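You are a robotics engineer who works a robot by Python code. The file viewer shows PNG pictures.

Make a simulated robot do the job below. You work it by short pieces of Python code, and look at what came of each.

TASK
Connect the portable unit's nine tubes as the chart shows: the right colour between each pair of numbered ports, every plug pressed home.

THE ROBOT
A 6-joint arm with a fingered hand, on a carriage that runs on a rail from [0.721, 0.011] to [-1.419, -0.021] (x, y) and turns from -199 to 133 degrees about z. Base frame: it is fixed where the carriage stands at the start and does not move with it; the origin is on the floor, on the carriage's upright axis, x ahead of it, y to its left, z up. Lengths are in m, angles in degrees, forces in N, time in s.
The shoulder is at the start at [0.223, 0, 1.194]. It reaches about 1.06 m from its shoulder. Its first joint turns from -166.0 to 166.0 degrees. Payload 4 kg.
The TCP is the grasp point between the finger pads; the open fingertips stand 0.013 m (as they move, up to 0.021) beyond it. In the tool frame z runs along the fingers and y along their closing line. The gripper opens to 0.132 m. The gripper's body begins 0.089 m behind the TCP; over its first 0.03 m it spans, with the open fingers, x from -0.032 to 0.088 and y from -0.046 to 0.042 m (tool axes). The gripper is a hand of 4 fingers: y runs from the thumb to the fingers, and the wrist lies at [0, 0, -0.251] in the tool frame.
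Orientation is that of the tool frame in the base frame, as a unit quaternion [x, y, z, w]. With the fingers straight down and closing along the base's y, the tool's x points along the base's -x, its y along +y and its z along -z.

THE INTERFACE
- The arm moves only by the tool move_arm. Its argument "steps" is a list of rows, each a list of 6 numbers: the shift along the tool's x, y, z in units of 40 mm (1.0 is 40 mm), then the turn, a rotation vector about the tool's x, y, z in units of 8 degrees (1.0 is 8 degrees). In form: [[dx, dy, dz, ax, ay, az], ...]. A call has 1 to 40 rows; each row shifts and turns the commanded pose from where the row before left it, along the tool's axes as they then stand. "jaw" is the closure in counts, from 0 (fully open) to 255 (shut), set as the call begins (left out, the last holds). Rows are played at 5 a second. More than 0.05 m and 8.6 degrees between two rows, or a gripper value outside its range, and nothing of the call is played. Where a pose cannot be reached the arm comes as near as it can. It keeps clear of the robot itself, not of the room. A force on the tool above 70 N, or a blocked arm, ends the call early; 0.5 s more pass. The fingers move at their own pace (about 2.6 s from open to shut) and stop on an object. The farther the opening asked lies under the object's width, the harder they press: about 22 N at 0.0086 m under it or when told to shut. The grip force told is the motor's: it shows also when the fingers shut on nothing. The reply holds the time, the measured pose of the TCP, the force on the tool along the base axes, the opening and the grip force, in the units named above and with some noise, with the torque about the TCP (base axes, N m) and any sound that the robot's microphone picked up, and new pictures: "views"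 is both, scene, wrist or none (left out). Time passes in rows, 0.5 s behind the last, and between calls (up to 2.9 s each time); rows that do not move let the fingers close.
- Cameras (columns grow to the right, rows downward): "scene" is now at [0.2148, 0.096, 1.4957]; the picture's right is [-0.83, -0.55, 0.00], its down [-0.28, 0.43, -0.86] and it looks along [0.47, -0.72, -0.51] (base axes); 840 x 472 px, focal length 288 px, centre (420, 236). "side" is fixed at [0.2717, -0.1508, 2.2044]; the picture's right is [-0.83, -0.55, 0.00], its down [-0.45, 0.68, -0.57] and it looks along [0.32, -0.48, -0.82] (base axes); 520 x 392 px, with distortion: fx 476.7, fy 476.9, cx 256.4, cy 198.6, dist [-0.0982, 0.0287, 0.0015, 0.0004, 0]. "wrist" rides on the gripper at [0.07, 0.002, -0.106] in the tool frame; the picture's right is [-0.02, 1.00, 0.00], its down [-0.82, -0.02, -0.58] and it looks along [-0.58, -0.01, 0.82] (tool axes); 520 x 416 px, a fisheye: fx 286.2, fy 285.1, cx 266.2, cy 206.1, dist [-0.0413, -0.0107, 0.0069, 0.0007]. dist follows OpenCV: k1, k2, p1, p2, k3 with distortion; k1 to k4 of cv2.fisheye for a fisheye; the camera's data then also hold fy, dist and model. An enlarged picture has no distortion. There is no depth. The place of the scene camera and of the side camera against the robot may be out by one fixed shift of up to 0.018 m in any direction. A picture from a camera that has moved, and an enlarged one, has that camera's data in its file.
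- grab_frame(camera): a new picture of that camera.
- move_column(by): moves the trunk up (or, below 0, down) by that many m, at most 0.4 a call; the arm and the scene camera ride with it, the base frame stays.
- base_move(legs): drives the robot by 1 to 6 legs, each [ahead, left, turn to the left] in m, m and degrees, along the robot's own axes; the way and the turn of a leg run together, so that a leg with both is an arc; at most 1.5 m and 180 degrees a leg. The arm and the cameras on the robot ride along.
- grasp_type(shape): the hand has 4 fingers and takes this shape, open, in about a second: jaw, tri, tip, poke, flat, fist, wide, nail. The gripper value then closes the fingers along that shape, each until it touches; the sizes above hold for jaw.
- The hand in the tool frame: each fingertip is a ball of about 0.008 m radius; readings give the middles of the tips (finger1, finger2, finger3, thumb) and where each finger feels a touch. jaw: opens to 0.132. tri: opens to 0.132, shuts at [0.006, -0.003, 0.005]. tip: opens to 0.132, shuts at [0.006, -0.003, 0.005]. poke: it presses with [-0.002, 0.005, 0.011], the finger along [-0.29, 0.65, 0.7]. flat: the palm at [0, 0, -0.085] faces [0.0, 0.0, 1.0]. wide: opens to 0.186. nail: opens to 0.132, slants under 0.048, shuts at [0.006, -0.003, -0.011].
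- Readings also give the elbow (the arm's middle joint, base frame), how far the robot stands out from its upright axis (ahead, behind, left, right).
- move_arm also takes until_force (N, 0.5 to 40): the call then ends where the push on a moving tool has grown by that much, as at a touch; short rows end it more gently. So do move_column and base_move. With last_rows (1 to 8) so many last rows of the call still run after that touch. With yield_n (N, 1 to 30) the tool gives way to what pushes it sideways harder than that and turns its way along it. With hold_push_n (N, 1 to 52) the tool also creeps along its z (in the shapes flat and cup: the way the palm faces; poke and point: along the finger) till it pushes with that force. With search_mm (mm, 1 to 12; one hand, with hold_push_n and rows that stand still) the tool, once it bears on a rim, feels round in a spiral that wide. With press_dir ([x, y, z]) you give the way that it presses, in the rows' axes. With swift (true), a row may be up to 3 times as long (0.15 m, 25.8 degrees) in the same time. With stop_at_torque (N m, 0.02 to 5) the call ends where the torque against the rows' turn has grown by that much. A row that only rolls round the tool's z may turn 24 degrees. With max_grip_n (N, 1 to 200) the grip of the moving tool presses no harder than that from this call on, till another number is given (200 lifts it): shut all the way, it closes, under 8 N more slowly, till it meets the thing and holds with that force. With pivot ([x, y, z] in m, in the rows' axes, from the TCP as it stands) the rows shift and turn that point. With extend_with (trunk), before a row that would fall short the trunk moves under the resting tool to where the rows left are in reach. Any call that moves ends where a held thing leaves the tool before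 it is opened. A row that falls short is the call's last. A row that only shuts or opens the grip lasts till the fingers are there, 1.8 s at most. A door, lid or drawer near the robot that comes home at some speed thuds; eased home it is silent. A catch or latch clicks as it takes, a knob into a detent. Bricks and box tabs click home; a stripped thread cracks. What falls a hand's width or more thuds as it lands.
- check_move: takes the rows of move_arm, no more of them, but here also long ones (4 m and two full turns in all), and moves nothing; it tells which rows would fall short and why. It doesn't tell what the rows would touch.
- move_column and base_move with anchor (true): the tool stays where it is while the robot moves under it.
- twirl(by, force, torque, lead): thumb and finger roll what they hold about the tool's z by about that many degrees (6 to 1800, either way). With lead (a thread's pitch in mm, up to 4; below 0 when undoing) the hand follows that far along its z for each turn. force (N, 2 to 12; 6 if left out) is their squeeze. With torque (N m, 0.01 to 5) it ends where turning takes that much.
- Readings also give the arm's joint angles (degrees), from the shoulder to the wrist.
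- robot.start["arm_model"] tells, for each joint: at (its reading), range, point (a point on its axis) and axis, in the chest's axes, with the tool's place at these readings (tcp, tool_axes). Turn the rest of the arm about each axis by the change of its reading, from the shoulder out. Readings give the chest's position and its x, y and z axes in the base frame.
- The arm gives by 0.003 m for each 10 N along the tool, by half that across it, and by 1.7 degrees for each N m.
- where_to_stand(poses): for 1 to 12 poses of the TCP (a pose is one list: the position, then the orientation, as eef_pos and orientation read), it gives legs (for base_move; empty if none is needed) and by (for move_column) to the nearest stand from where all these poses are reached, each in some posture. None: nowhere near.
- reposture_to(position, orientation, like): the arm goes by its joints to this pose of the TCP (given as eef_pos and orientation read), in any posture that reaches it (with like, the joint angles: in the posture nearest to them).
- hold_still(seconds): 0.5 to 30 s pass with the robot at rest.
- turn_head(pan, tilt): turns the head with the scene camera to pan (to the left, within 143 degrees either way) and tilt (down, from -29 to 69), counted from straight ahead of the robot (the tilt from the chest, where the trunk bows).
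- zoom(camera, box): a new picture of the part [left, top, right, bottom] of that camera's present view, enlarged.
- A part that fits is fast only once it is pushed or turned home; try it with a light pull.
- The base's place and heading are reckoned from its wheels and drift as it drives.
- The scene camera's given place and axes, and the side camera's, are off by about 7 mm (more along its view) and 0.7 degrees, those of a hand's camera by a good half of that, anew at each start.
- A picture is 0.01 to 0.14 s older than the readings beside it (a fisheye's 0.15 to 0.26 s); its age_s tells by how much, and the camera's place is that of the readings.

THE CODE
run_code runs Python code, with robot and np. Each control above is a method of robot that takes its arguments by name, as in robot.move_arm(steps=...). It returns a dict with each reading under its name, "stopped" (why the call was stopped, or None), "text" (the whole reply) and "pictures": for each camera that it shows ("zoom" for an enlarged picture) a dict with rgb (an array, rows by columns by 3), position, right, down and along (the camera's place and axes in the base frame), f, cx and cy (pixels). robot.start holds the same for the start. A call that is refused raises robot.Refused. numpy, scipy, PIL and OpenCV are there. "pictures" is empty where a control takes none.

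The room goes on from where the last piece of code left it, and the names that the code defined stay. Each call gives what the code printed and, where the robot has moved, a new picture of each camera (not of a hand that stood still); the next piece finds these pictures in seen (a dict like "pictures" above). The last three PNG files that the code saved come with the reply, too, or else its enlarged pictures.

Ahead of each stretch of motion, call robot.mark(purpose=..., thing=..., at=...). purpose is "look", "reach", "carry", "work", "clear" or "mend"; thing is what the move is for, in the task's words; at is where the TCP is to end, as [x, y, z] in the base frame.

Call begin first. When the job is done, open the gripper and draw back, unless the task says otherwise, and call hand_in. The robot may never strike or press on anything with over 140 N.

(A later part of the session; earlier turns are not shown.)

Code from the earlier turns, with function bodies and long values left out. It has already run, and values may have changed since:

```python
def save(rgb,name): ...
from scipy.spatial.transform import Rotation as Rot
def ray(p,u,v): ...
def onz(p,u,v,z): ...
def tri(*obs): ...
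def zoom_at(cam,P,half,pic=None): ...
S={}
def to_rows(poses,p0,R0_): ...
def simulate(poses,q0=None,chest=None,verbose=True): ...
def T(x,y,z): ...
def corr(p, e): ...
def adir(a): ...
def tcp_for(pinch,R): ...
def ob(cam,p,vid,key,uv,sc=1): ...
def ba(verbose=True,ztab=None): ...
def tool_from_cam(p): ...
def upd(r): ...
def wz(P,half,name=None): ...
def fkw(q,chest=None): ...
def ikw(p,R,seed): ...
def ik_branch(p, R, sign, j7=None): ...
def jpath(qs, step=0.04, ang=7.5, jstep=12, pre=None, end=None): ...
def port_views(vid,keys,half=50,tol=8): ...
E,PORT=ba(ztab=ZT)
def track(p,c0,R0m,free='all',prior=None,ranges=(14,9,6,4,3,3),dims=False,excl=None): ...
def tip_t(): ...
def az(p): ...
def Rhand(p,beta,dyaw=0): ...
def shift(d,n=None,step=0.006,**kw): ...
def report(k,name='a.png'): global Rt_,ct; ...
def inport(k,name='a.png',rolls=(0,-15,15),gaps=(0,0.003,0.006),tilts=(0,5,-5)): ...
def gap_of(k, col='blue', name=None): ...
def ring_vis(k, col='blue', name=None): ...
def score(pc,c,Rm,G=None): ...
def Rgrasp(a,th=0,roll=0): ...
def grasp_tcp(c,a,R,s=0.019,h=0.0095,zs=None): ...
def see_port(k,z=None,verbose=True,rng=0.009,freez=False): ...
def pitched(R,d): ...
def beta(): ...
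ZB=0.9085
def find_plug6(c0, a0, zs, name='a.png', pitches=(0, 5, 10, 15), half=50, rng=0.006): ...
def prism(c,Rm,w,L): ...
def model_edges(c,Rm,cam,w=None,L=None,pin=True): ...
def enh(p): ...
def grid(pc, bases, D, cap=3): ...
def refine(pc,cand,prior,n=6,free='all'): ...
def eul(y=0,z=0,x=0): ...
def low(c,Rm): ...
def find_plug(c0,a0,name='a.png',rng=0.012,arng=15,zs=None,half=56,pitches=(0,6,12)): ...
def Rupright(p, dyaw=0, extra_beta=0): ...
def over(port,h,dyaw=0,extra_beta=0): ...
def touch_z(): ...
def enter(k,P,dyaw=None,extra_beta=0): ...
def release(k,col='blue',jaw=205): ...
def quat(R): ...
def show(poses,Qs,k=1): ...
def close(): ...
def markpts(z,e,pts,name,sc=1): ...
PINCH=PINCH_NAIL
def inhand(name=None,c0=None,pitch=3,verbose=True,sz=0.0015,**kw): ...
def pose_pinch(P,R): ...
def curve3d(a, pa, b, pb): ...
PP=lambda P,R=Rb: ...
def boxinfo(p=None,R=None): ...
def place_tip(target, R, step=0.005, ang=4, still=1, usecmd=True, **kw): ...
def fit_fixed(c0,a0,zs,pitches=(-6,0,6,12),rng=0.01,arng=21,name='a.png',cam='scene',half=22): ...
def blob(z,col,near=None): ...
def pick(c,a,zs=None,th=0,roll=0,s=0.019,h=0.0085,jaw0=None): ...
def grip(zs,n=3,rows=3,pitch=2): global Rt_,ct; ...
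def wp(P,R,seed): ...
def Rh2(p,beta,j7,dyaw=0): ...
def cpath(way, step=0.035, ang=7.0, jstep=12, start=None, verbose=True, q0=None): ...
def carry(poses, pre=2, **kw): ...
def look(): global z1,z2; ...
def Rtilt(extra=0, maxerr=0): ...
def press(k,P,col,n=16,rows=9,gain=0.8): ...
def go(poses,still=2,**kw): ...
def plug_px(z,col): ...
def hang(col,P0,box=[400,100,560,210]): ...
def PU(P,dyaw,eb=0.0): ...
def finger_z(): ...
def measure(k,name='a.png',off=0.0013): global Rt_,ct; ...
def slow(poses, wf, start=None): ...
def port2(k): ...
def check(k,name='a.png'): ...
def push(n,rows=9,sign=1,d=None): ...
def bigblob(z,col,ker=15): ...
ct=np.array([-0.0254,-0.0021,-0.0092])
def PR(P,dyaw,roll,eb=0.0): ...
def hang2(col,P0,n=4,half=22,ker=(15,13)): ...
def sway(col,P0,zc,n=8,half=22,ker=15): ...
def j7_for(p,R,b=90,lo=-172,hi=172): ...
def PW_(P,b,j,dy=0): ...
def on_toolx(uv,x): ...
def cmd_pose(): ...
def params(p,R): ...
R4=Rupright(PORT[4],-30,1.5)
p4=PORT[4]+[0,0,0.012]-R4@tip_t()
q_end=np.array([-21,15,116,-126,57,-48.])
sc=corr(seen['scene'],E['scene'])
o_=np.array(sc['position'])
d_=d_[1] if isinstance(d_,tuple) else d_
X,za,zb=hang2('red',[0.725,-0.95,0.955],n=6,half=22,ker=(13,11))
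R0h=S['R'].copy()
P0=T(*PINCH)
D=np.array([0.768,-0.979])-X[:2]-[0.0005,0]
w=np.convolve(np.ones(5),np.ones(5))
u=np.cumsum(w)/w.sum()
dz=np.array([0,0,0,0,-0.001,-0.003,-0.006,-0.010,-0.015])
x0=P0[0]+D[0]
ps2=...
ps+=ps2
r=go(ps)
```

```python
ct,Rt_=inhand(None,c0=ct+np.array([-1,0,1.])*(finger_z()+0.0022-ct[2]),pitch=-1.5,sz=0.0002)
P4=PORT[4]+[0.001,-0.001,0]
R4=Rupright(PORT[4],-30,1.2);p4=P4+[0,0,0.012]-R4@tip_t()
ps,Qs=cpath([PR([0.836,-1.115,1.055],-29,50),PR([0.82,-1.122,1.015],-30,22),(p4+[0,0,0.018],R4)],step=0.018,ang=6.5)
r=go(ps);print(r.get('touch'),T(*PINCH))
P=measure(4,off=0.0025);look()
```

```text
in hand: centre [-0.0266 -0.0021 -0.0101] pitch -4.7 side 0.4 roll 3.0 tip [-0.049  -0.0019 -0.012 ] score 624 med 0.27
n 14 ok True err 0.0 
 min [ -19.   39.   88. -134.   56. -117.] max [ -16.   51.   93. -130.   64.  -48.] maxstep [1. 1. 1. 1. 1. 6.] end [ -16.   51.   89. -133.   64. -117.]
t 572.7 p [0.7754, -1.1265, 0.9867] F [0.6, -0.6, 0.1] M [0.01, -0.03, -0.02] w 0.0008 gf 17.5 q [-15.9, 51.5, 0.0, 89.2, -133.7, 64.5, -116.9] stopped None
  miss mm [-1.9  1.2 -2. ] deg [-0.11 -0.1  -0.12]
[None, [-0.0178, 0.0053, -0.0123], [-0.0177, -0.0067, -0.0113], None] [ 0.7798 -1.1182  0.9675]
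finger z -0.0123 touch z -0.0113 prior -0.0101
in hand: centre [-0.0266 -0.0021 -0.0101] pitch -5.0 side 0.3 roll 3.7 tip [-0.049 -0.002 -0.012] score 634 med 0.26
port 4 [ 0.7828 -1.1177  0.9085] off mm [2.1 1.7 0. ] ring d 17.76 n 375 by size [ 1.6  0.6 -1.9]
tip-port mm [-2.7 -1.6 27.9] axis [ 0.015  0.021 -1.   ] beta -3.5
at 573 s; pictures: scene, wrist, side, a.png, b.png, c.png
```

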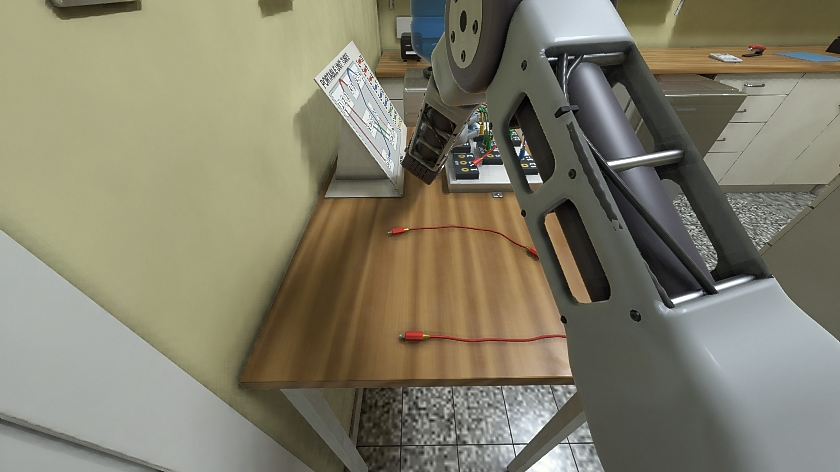

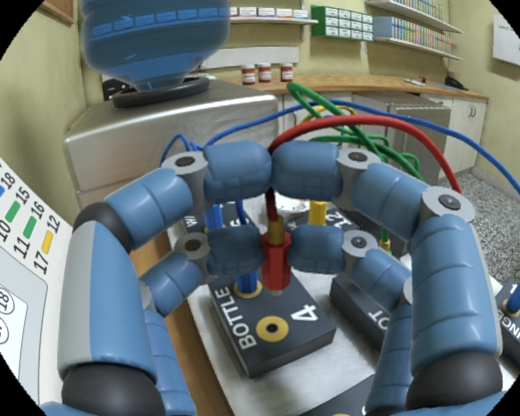

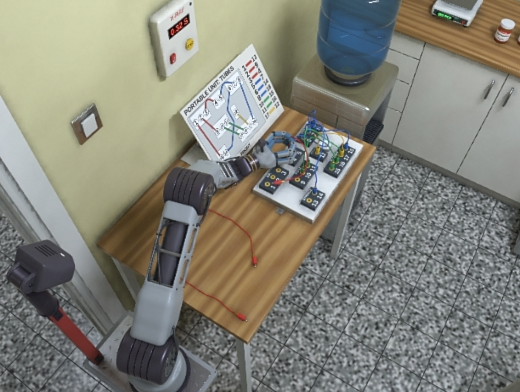

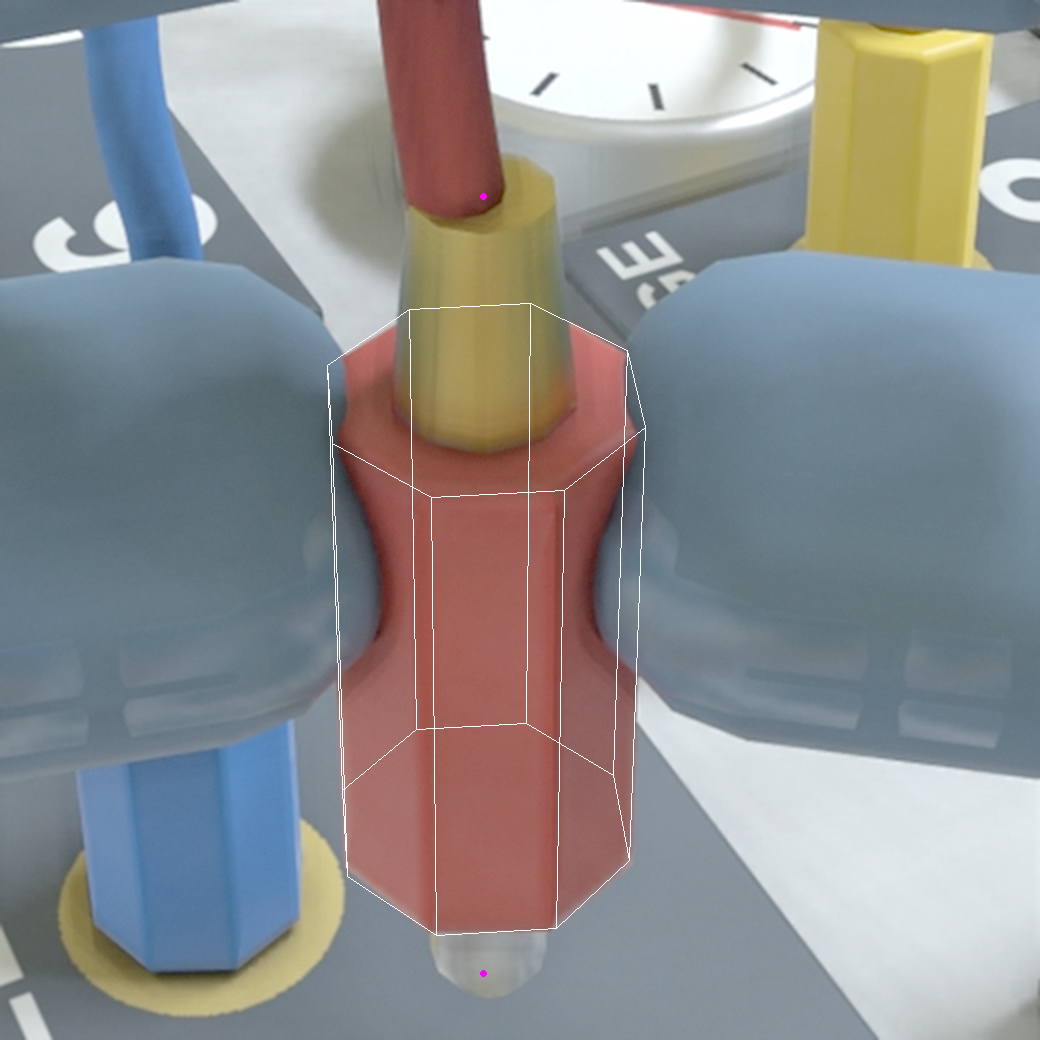

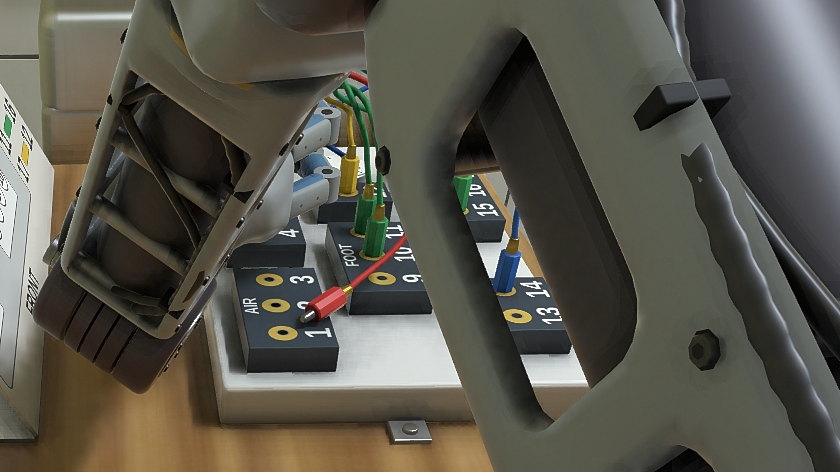

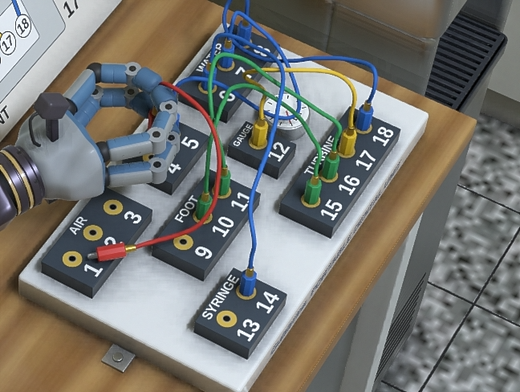

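```python
r=place_tip(P+[0,0,0.002],Rtilt(3.0),step=0.008,still=2)
P=check(4);print(r.get('touch'));boxinfo();look()
```

```text
t 574.0 p [0.7782, -1.1273, 0.961] F [0.7, -0.5, 0.8] M [-0.01, 0.0, 0.01] w 0.0008 gf 18.2 q [-16.2, 53.4, 0.0, 88.7, -133.1, 64.3, -116.3] stopped None
  miss mm [ 1.4 -2.1 -0.6] deg [ 0.01 -0.01  0.22]
port 4 [ 0.7828 -1.1192  0.9085] off mm [2.  0.3 0. ] ring d 17.66 n 324 by size [ 1.2 -1.3 -2.2]
tip-port mm [2.  0.5 3. ] ahead -1.3 left 1.6 axis [ 0.022  0.048 -0.999] beta -2.0
[None, [-0.0176, 0.0059, -0.0122], [-0.0189, -0.0069, -0.0116], None]
box bottom corners [[0.8268, -1.0372, 0.9029], [0.8395, -1.0089, 0.9018], [0.8141, -1.0314, 0.9028], [0.8268, -1.0032, 0.9017]]
at 574 s; pictures: scene, wrist, side, a.png, b.png, c.png
```

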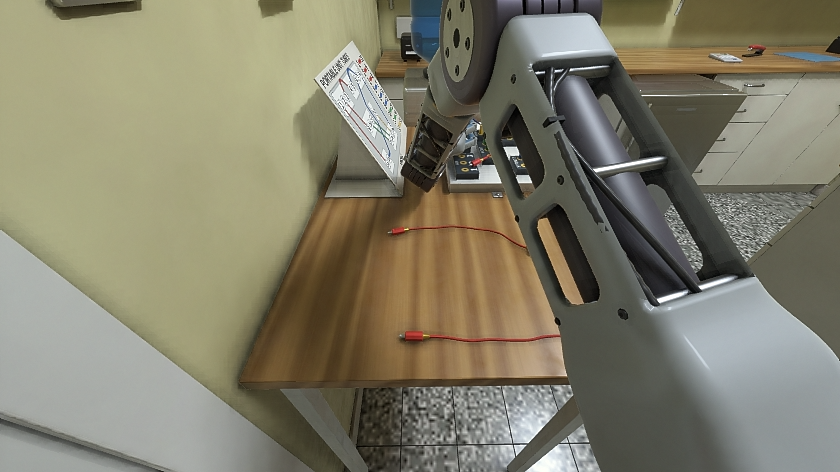

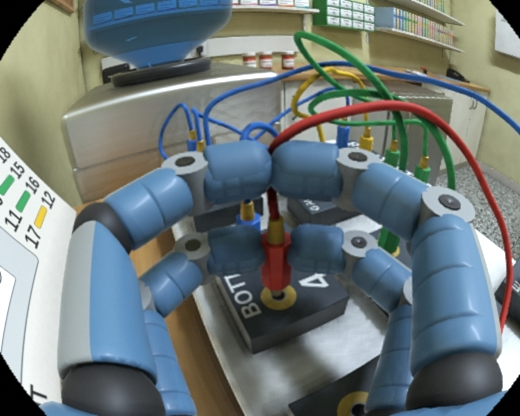

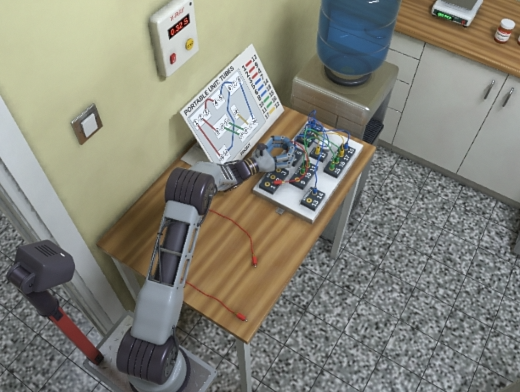

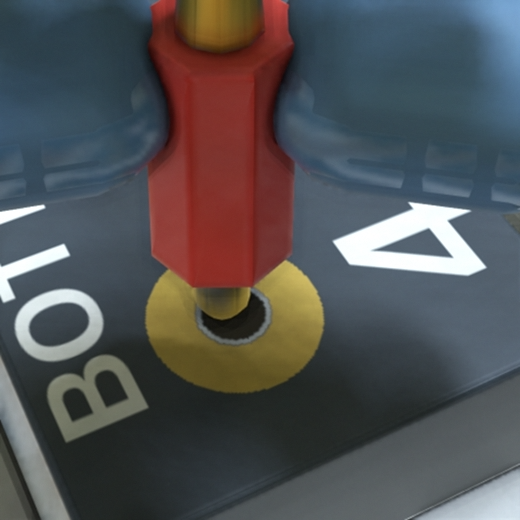

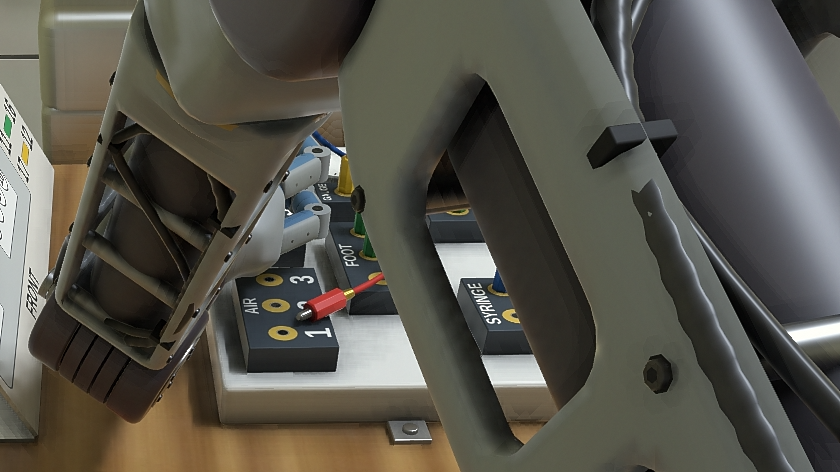

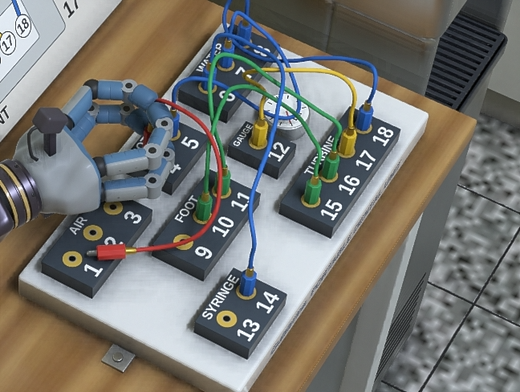

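```python
Rn=Rot.from_euler('z',-3,degrees=True).as_matrix()@S['R']
r=place_tip(P+[-0.0003,-0.0008,0.0012],Rn,step=0.008,ang=2,still=2)
P=check(4);print(r.get('touch'));boxinfo()
```

```text
t 574.9 p [0.7744, -1.1279, 0.9595] F [1.1, -0.7, 0.2] M [0.01, -0.01, -0.02] w 0.0008 gf 18.0 q [-16.8, 54.4, 0.0, 86.7, -129.4, 65.2, -118.8] stopped None
  miss mm [0.3 0.2 2.1] deg [-0.15 -0.09 -0.  ]
port 4 [ 0.7832 -1.1205  0.9085] off mm [ 2.5 -1.1  0. ] ring d 17.95 n 344 by size [ 2.4 -1.3 -0.3]
tip-port mm [-0.8 -0.3  2. ] ahead 0.6 left -0.6 axis [ 0.026  0.044 -0.999] beta -2.1
[None, [-0.018, 0.0058, -0.0124], [-0.0176, -0.0071, -0.012], None]
box bottom corners [[0.8293, -1.0408, 0.9031], [0.8434, -1.0133, 0.902], [0.8168, -1.0344, 0.903], [0.831, -1.0069, 0.9019]]
at 575 s; pictures: scene, wrist, side, a.png
```

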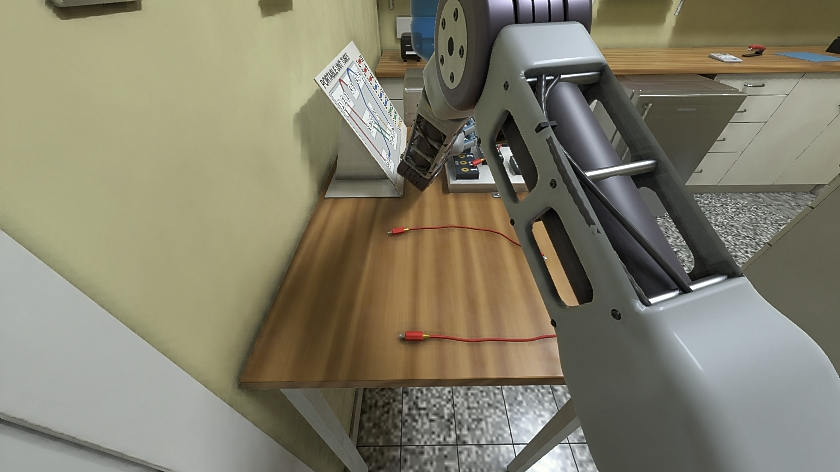

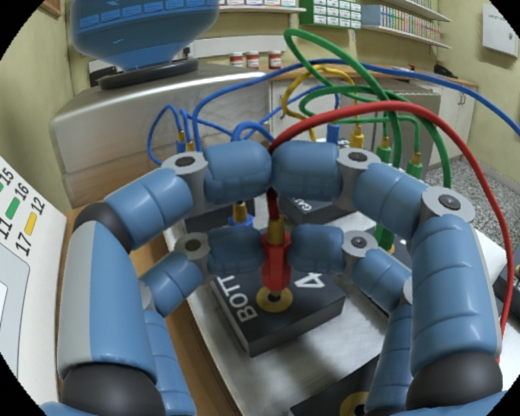

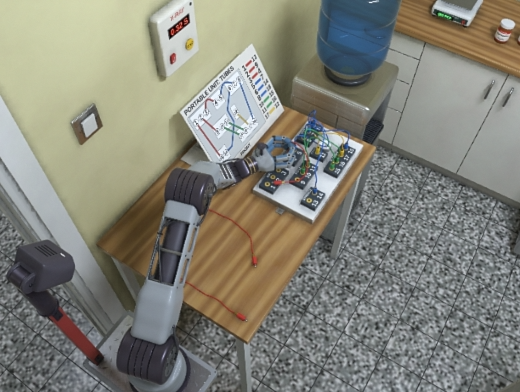

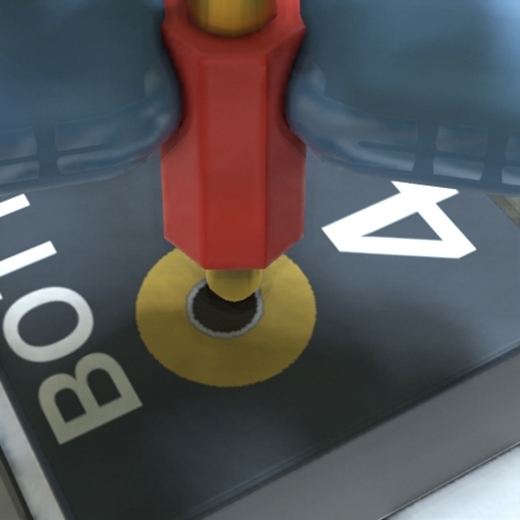

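```python
r=press(4,P,'red',gain=0.9);print(r.get('heard'))
if r.get('heard')=='snap':
    release(4,'red',jaw=214)
    zc=zoom_at('side',np.array([0.73,-1.02,ZB]),24);save(zc['rgb'],'c.png')
    zs_=zoom_at('scene',np.array([0.745,-1.0,ZB]),14);save(zs_['rgb'],'b.png')
```

```text
t 576.9 p [0.7762, -1.1281, 0.9461] F [-1.2, -1.2, 14.2] M [0.07, -0.06, 0.0] w 0.0007 gf 17.9 q [-16.8, 56.1, 0.0, 86.1, -129.8, 66.1, -117.7] stopped None
  mean [-0.35, -0.59, 9.92] heard snap
tip-port mm [  0.8  -0.3 -13.6] [None, [-0.0174, 0.0061, -0.0124], [-0.0174, -0.0068, -0.0126], None]
snap
spring mm [ 1.2 -1.   6. ]
t 577.8 p [0.7765, -1.1279, 0.9464] F [-2.0, -2.0, 8.2] M [-0.02, 0.04, 0.0] w 0.0007 gf 18.2 q [-16.8, 55.9, 0.0, 86.2, -129.7, 66.0, -117.9] stopped None
  moved mm [-0.7 -0.2  0.5] asked [ 0.6 -0.5  4.5]
t 580.0 p [0.777, -1.1294, 0.9464] F [0.4, -0.1, -0.5] M [-0.01, -0.03, 0.01] w 0.0215 gf 0.1 q [-16.8, 55.8, 0.0, 86.3, -129.6, 65.8, -118.0] stopped None
heard None
ring showing mm 3.3 [3.3 3.3 3.2 3.5 4.5 5.  5.3]
at 580 s; pictures: scene, wrist, side, a.png, c.png, b.png
```

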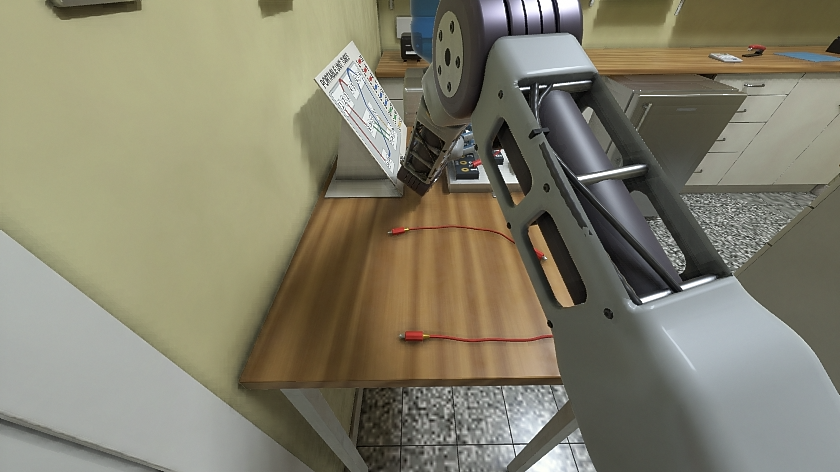

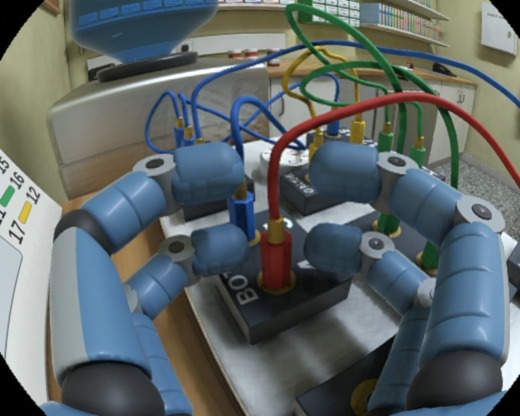

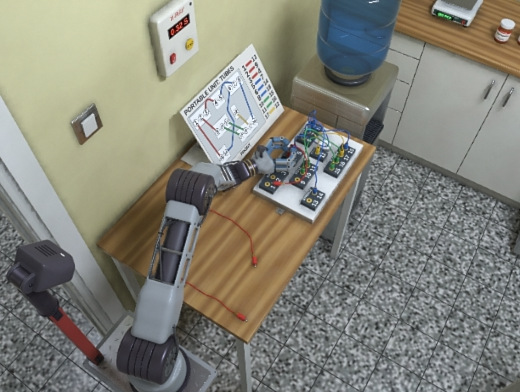

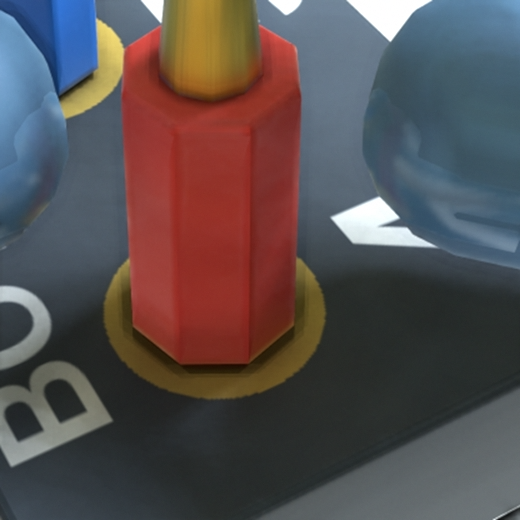

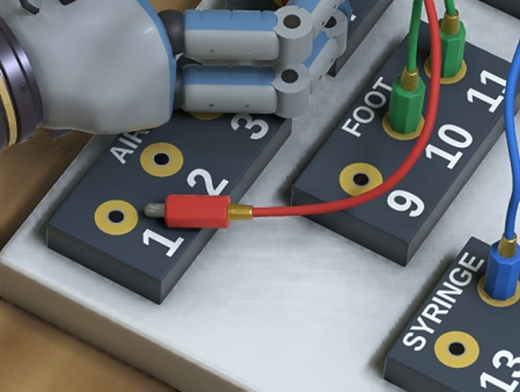

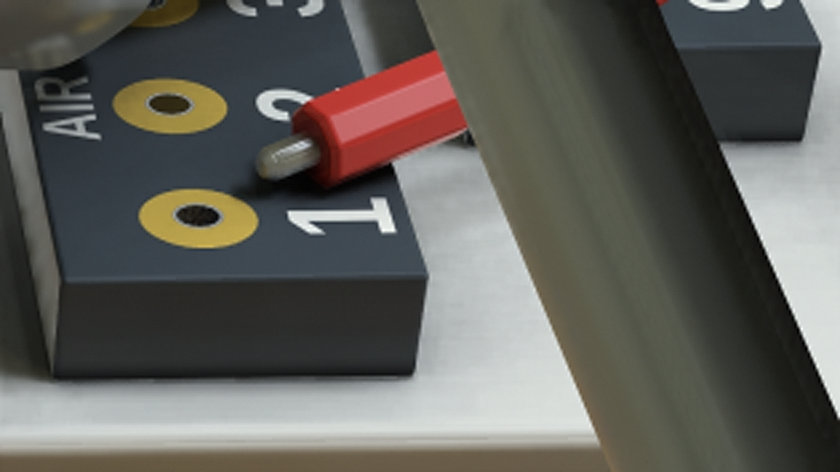

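```python
c=corr(zc,E['side']);s_=corr(zs_,E['scene'])
print('tip',tri((c,146,210),(s_,258,165)),'front',tri((c,167,211),(s_,312,143)))
t_,c_,k_=[onz(c,*v,ZB+0.0075) for v in ((146,210),(198,211),(252,212))]
aG=np.degrees(np.arctan2(*(t_-k_)[1::-1]))%360;cG=c_+[0.0015,0,0];print(t_,c_,k_,aG,'p1',onz(c,116,217,ZB),PORT[1])
Rg=Rgrasp(aG,0.3);pg=grasp_tcp(cG,aG,Rg,h=0.008,zs=ZB);jf,e=j7_for(pg,Rg);print(pg,jf,e)
JC=90;print(params(S['p'],S['R']))
ps,Qs=cpath([(T(0.014,-0.004,-0.035),S['R']),(S['p']+[0.035,0.075,0.05],pitched(S['R'],5)),([0.80,-1.02,1.045],24,93,-36),([0.775,-1.0,1.06],50,100,-38),([0.745,-1.0,1.03],74,112,-32),(pg+[0.002,0.002,0.08],88,jf-15,-15),(pg+[0,0,0.04],90,jf,0)],step=0.04,ang=7.0,jstep=14)
show(ps,Qs,2);print(len(ps))
c=robot.check_move(steps=to_rows(ps,S['p'],S['R'])[:40]);print(c['text'][:200])
```

```text
tip (array([ 0.7682, -0.9823,  0.9141]), [0.0008, 0.0008]) front (array([ 0.7598, -0.9853,  0.9163]), [0.0008, 0.0008])
[ 0.7667 -0.9805  0.916 ] [ 0.7484 -0.9921  0.916 ] [ 0.7295 -1.0042  0.916 ] 32.56976727505021 p1 [ 0.778  -0.9752  0.9085] [ 0.778  -0.9751  0.9085]
[ 0.7285 -1.004   0.9054] 149.7999999999817 0.3000066356458329
(np.float64(-2.0006500452656546), np.float64(90.33466415305128), np.float64(-32.54351101634222))
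n 19 ok False err 0.0 
 min [ -23.   26.   60. -130.   41. -210.] max [  -2.   56.  102.    0.   75. -118.] maxstep [ 2.  7.  5. 14.  7. 11.] end [  -2.   46.   60.    0.   73. -210.]
[ 0.784 -1.12   0.95 ] b -2 [ -18.   55.   88. -129.   66. -118.]
[ 0.809 -1.069  0.982] b 0 [ -22.   47.   97. -124.   67. -119.]
[ 0.808 -1.033  1.026] b 13 [ -23.   35.  102. -112.   54. -130.]
[ 0.799 -1.018  1.047] b 26 [ -21.   29.   99.  -91.   43. -148.]
[ 0.787 -1.005  1.056] b 39 [ -18.   26.   94.  -64.   41. -171.]
[ 0.774 -1.     1.06 ] b 51 [ -15.   27.   86.  -40.   46. -189.]
[ 0.758 -1.     1.048] b 64 [ -10.   30.   78.  -21.   54. -203.]
[ 0.742 -1.     1.025] b 76 [  -5.   36.   69.   -8.   64. -210.]
[ 0.73  -1.002  0.984] b 88 [  -2.   44.   60.   -0.   75. -210.]
[ 0.729 -1.004  0.945] b 90 [  -2.   46.   60.    0.   73. -210.]
19
would fall short: row 10, 11, 12, 13, 14, 15, 16, 17 (row 10: joint 6 at its end (1 is at the shoulder); short by 0.005 m and 4.0 degrees; another posture of the arm reaches the last pose; with extend
at 580 s; pictures: scene, wrist, side
```

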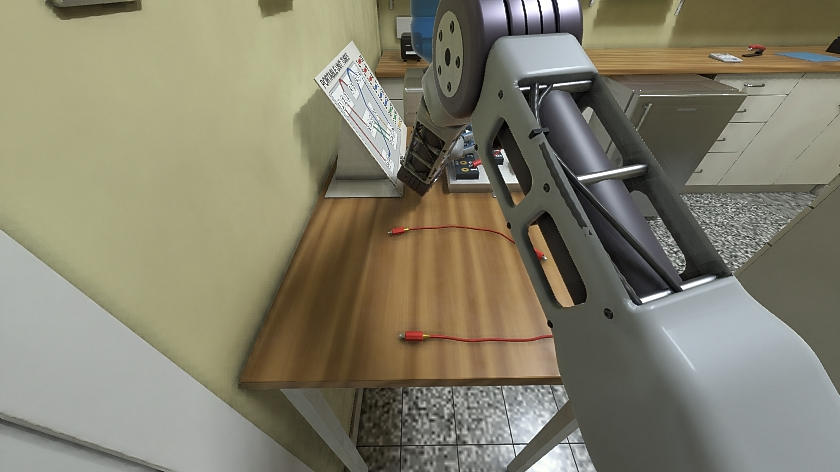

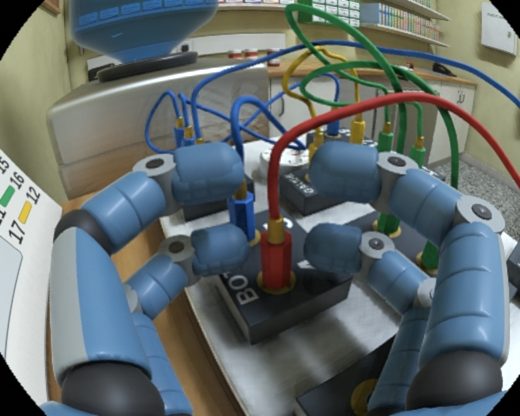

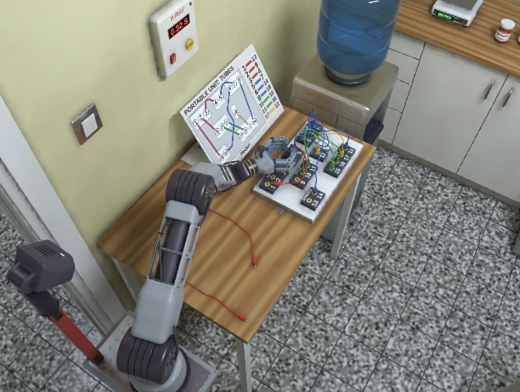

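```python
JC=200
J=jf+360
ps,Qs=cpath([(T(0.014,-0.004,-0.035),S['R']),(S['p']+[0.035,0.075,0.055],pitched(S['R'],5)),([0.80,-1.01,1.07],24,140,-34),([0.785,-0.985,1.105],46,235,-33),([0.762,-0.985,1.095],65,335,-27),([0.74,-0.995,1.05],80,425,-16),(pg+[0.002,0.001,0.085],89,J-14,-3),(pg+[0,0,0.04],90,J,0)],step=0.04,ang=8.2,jstep=14)
show(ps,Qs,3);print(len(ps))
print([(p+R@[0.1,0,-0.106]).round(2).tolist() for p,R in ps[::3]])
c=robot.check_move(steps=to_rows(ps,S['p'],S['R'])[:40]);print(c['text'][:200])
```

```text
n 54 ok True err 0.0 
 min [ -23.   21.   57. -130.   39. -122.] max [ -2.  56. 103.   0.  77. 150.] maxstep [2. 7. 5. 5. 6. 8.] end [ -2.  46.  60.   0.  73. 150.]
[ 0.784 -1.12   0.95 ] b -2 [ -18.   55.   88. -129.   67. -118.]
[ 0.812 -1.044  1.016] b 6 [ -23.   39.  101. -119.   61. -122.]
[ 0.806 -1.021  1.051] b 16 [ -22.   30.  103. -108.   50. -112.]
[ 0.8   -1.011  1.069] b 23 [ -21.   26.  102.  -95.   43. -101.]
[ 0.796 -1.001  1.082] b 30 [-20.  23.  99. -81.  40. -93.]
[ 0.793 -0.993  1.094] b 36 [-19.  21.  97. -67.  39. -83.]
[ 0.789 -0.987  1.102] b 41 [-18.  21.  94. -55.  40. -70.]
[ 0.785 -0.985  1.105] b 46 [-16.  21.  91. -45.  42. -57.]
[ 0.78  -0.985  1.104] b 51 [-15.  22.  87. -36.  45. -42.]
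[ 0.775 -0.985  1.102] b 55 [-13.  23.  84. -28.  49. -25.]
[ 0.769 -0.985  1.099] b 60 [-11.  24.  81. -21.  52.  -8.]
[ 0.763 -0.985  1.095] b 65 [ -9.  26.  77. -16.  56.  11.]
[ 0.756 -0.986  1.088] b 69 [ -8.  28.  74. -11.  60.  31.]
[ 0.749 -0.989  1.075] b 74 [-6. 31. 70. -7. 64. 51.]
[ 0.742 -0.993  1.058] b 78 [-4. 34. 66. -4. 68. 73.]
[ 0.738 -0.997  1.041] b 82 [-3. 37. 63. -2. 72. 95.]
[ 0.734 -1.     1.021] b 86 [ -2.  41.  59.  -1.  76. 118.]
[ 0.73  -1.003  0.982] b 89 [ -2.  45.  58.  -0.  77. 142.]
54
[[0.83, -1.02, 1.05], [0.85, -0.96, 1.13], [0.8, -0.93, 1.17], [0.76, -0.91, 1.17], [0.74, -0.89, 1.16], [0.74, -0.87, 1.15], [0.76, -0.85, 1.13], [0.79, -0.84, 1.12], [0.82, -0.85, 1.12], [0.85, -0.87, 1.13], [0.87, -0.9, 1.15], [0.88, -0.94, 1.17], [0.86, -0.98, 1.19], [0.83, -1.03, 1.19], [0.79, -1.06, 1.18], [0.74, -1.08, 1.16], [0.69, -1.08, 1.13], [0.65, -1.07, 1.09]]
every row is in reach
fingertips at the last pose, as now bent (base frame): [[0.751, -1.011, 1.088], [0.725, -0.986, 1.083], [0.749, -0.96, 1.074], [0.776, -0.984, 1.078]]
at 580 s; pictures: scene, wrist, side
```

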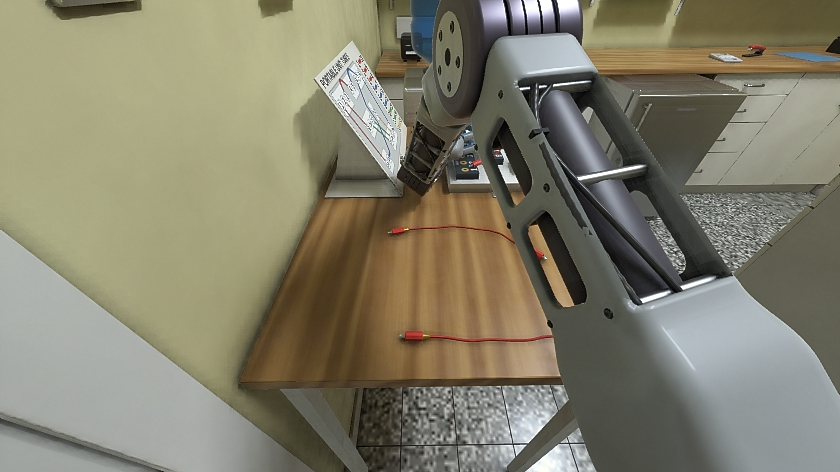

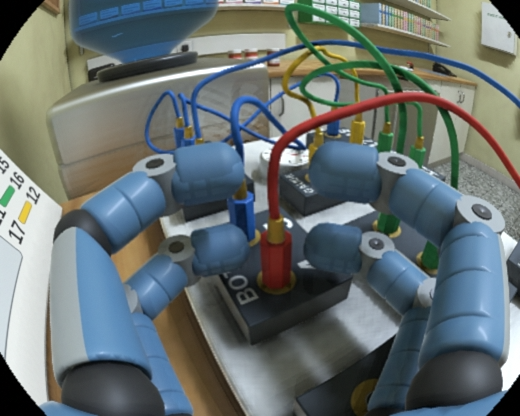

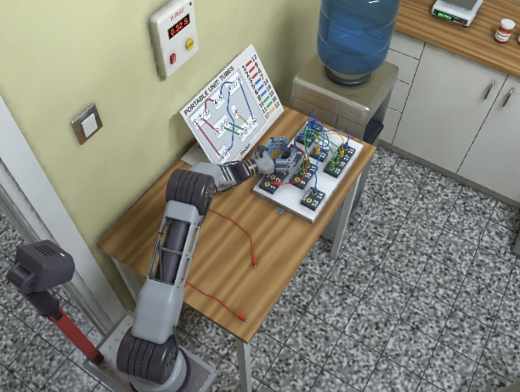

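```python
robot.mark(purpose='reach',thing='red tube for 3-4, second plug',at=[float(v) for v in pg])
r=go(ps,jaw=214);JC=90
cG,aG=find_plug(cG,aG,'a.png',rng=0.008,arng=9,zs=ZB,pitches=(0,6,12,18));look()
```

```text
from commanded pose [-0.2  0.5 -4.8]
t 591.7 p [0.7293, -1.0022, 0.9455] F [-0.4, -0.3, 0.2] M [0.03, 0.05, 0.02] w 0.0215 gf 0.1 q [-1.7, 46.2, 0.0, 60.6, -0.2, 73.2, 149.8] stopped None
  miss mm [0.6 0.8 1.7] deg [0.1  0.17 0.05]
plug at [ 0.7518 -0.9932  0.9169] a 25.3 pin down 7.1 score 583 med 0.32 in tool [-0.0246 -0.0039  0.0301]
at 592 s; pictures: scene, wrist, side, a.png, b.png, c.png
```

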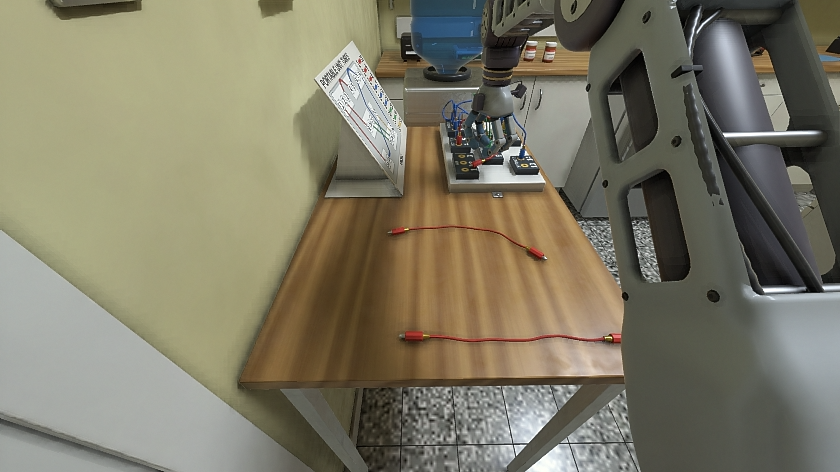

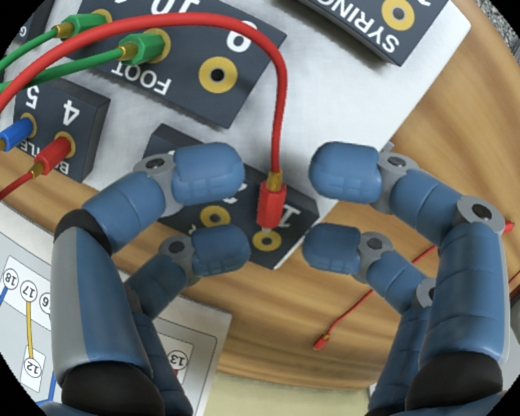

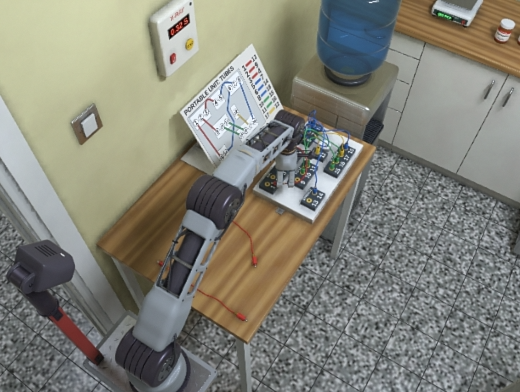

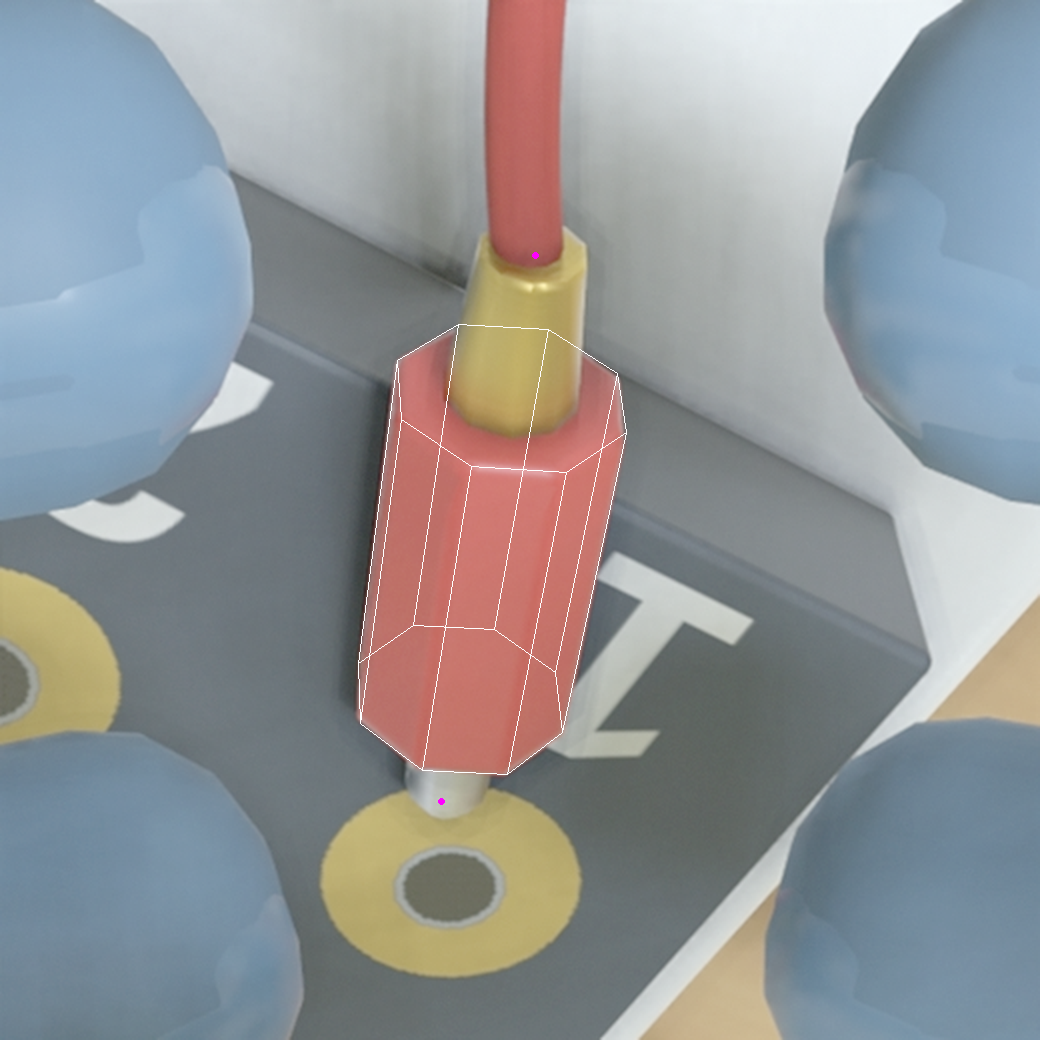

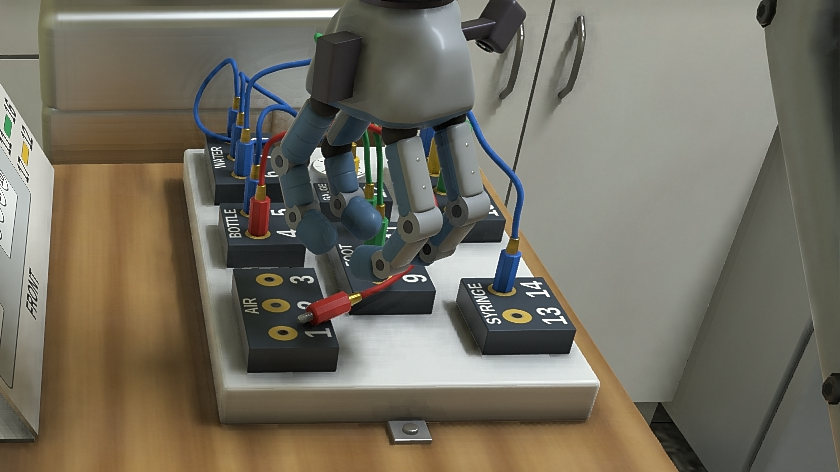

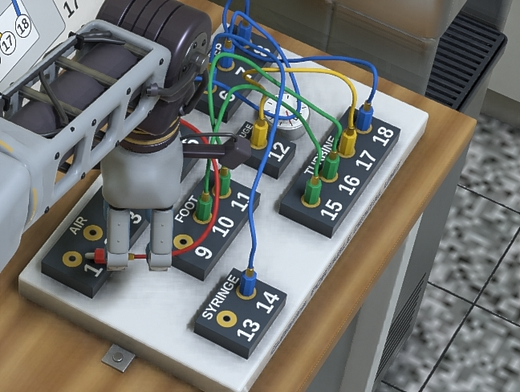

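```python
r=pick(cG,aG+0.7,zs=ZB,th=0.5,h=0.0088,s=0.019)
print(r.get('touch'))
grip(ZB,n=2,rows=1,pitch=3)
```

```text
t 592.9 p [0.7292, -1.0018, 0.9047] F [0.3, -0.1, -0.1] M [0.02, 0.02, -0.02] w 0.0215 gf 0.0 q [-1.5, 47.7, 0.0, 64.2, 0.4, 68.1, 155.9] stopped None
  miss mm [-0.7 -0.  -0.5] deg [-0.07  0.02  0.03]
pinch height 0.0083 plug in tool [-0.0251 -0.0018 -0.011 ] [None, None, [-0.0166, -0.017, -0.0031], None]
[None, None, [-0.0166, -0.017, -0.0031], None]
t 593.4 p [0.7291, -1.0018, 0.9044] F [0.0, -0.1, 0.7] M [-0.05, -0.01, -0.04] w 0.022 gf 0.0 q [-1.5, 47.7, 0.0, 64.3, 0.4, 68.0, 155.9] stopped None
pinch height 0.008 [None, None, [-0.017, -0.0169, -0.0025], [0.0231, -0.0216, -0.0042]]
t 594.9 p [0.7281, -1.0018, 0.904] F [0.1, -1.0, 1.4] M [-0.01, 0.0, -0.01] w 0.0023 gf 4.8 q [-1.5, 47.7, 0.0, 64.3, 0.4, 68.0, 155.9] stopped None
pinch height 0.0072 [[0.0185, 0.0052, -0.0095], [-0.0183, 0.0128, -0.0108], [-0.0179, -0.0147, -0.0112], [0.0189, -0.0084, -0.0101]] [None, [-0.0184, 0.0073, -0.0087], [-0.0178, -0.0104, -0.008], None]
in hand: centre [-0.0237 -0.0019 -0.012 ] pitch 7.3 side -1.5 roll 3.4 tip [-0.046  -0.0025 -0.0092] score 702 med 0.32
touch z -0.005965000000000001
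at 595 s; pictures: scene, wrist, side, a.png
```

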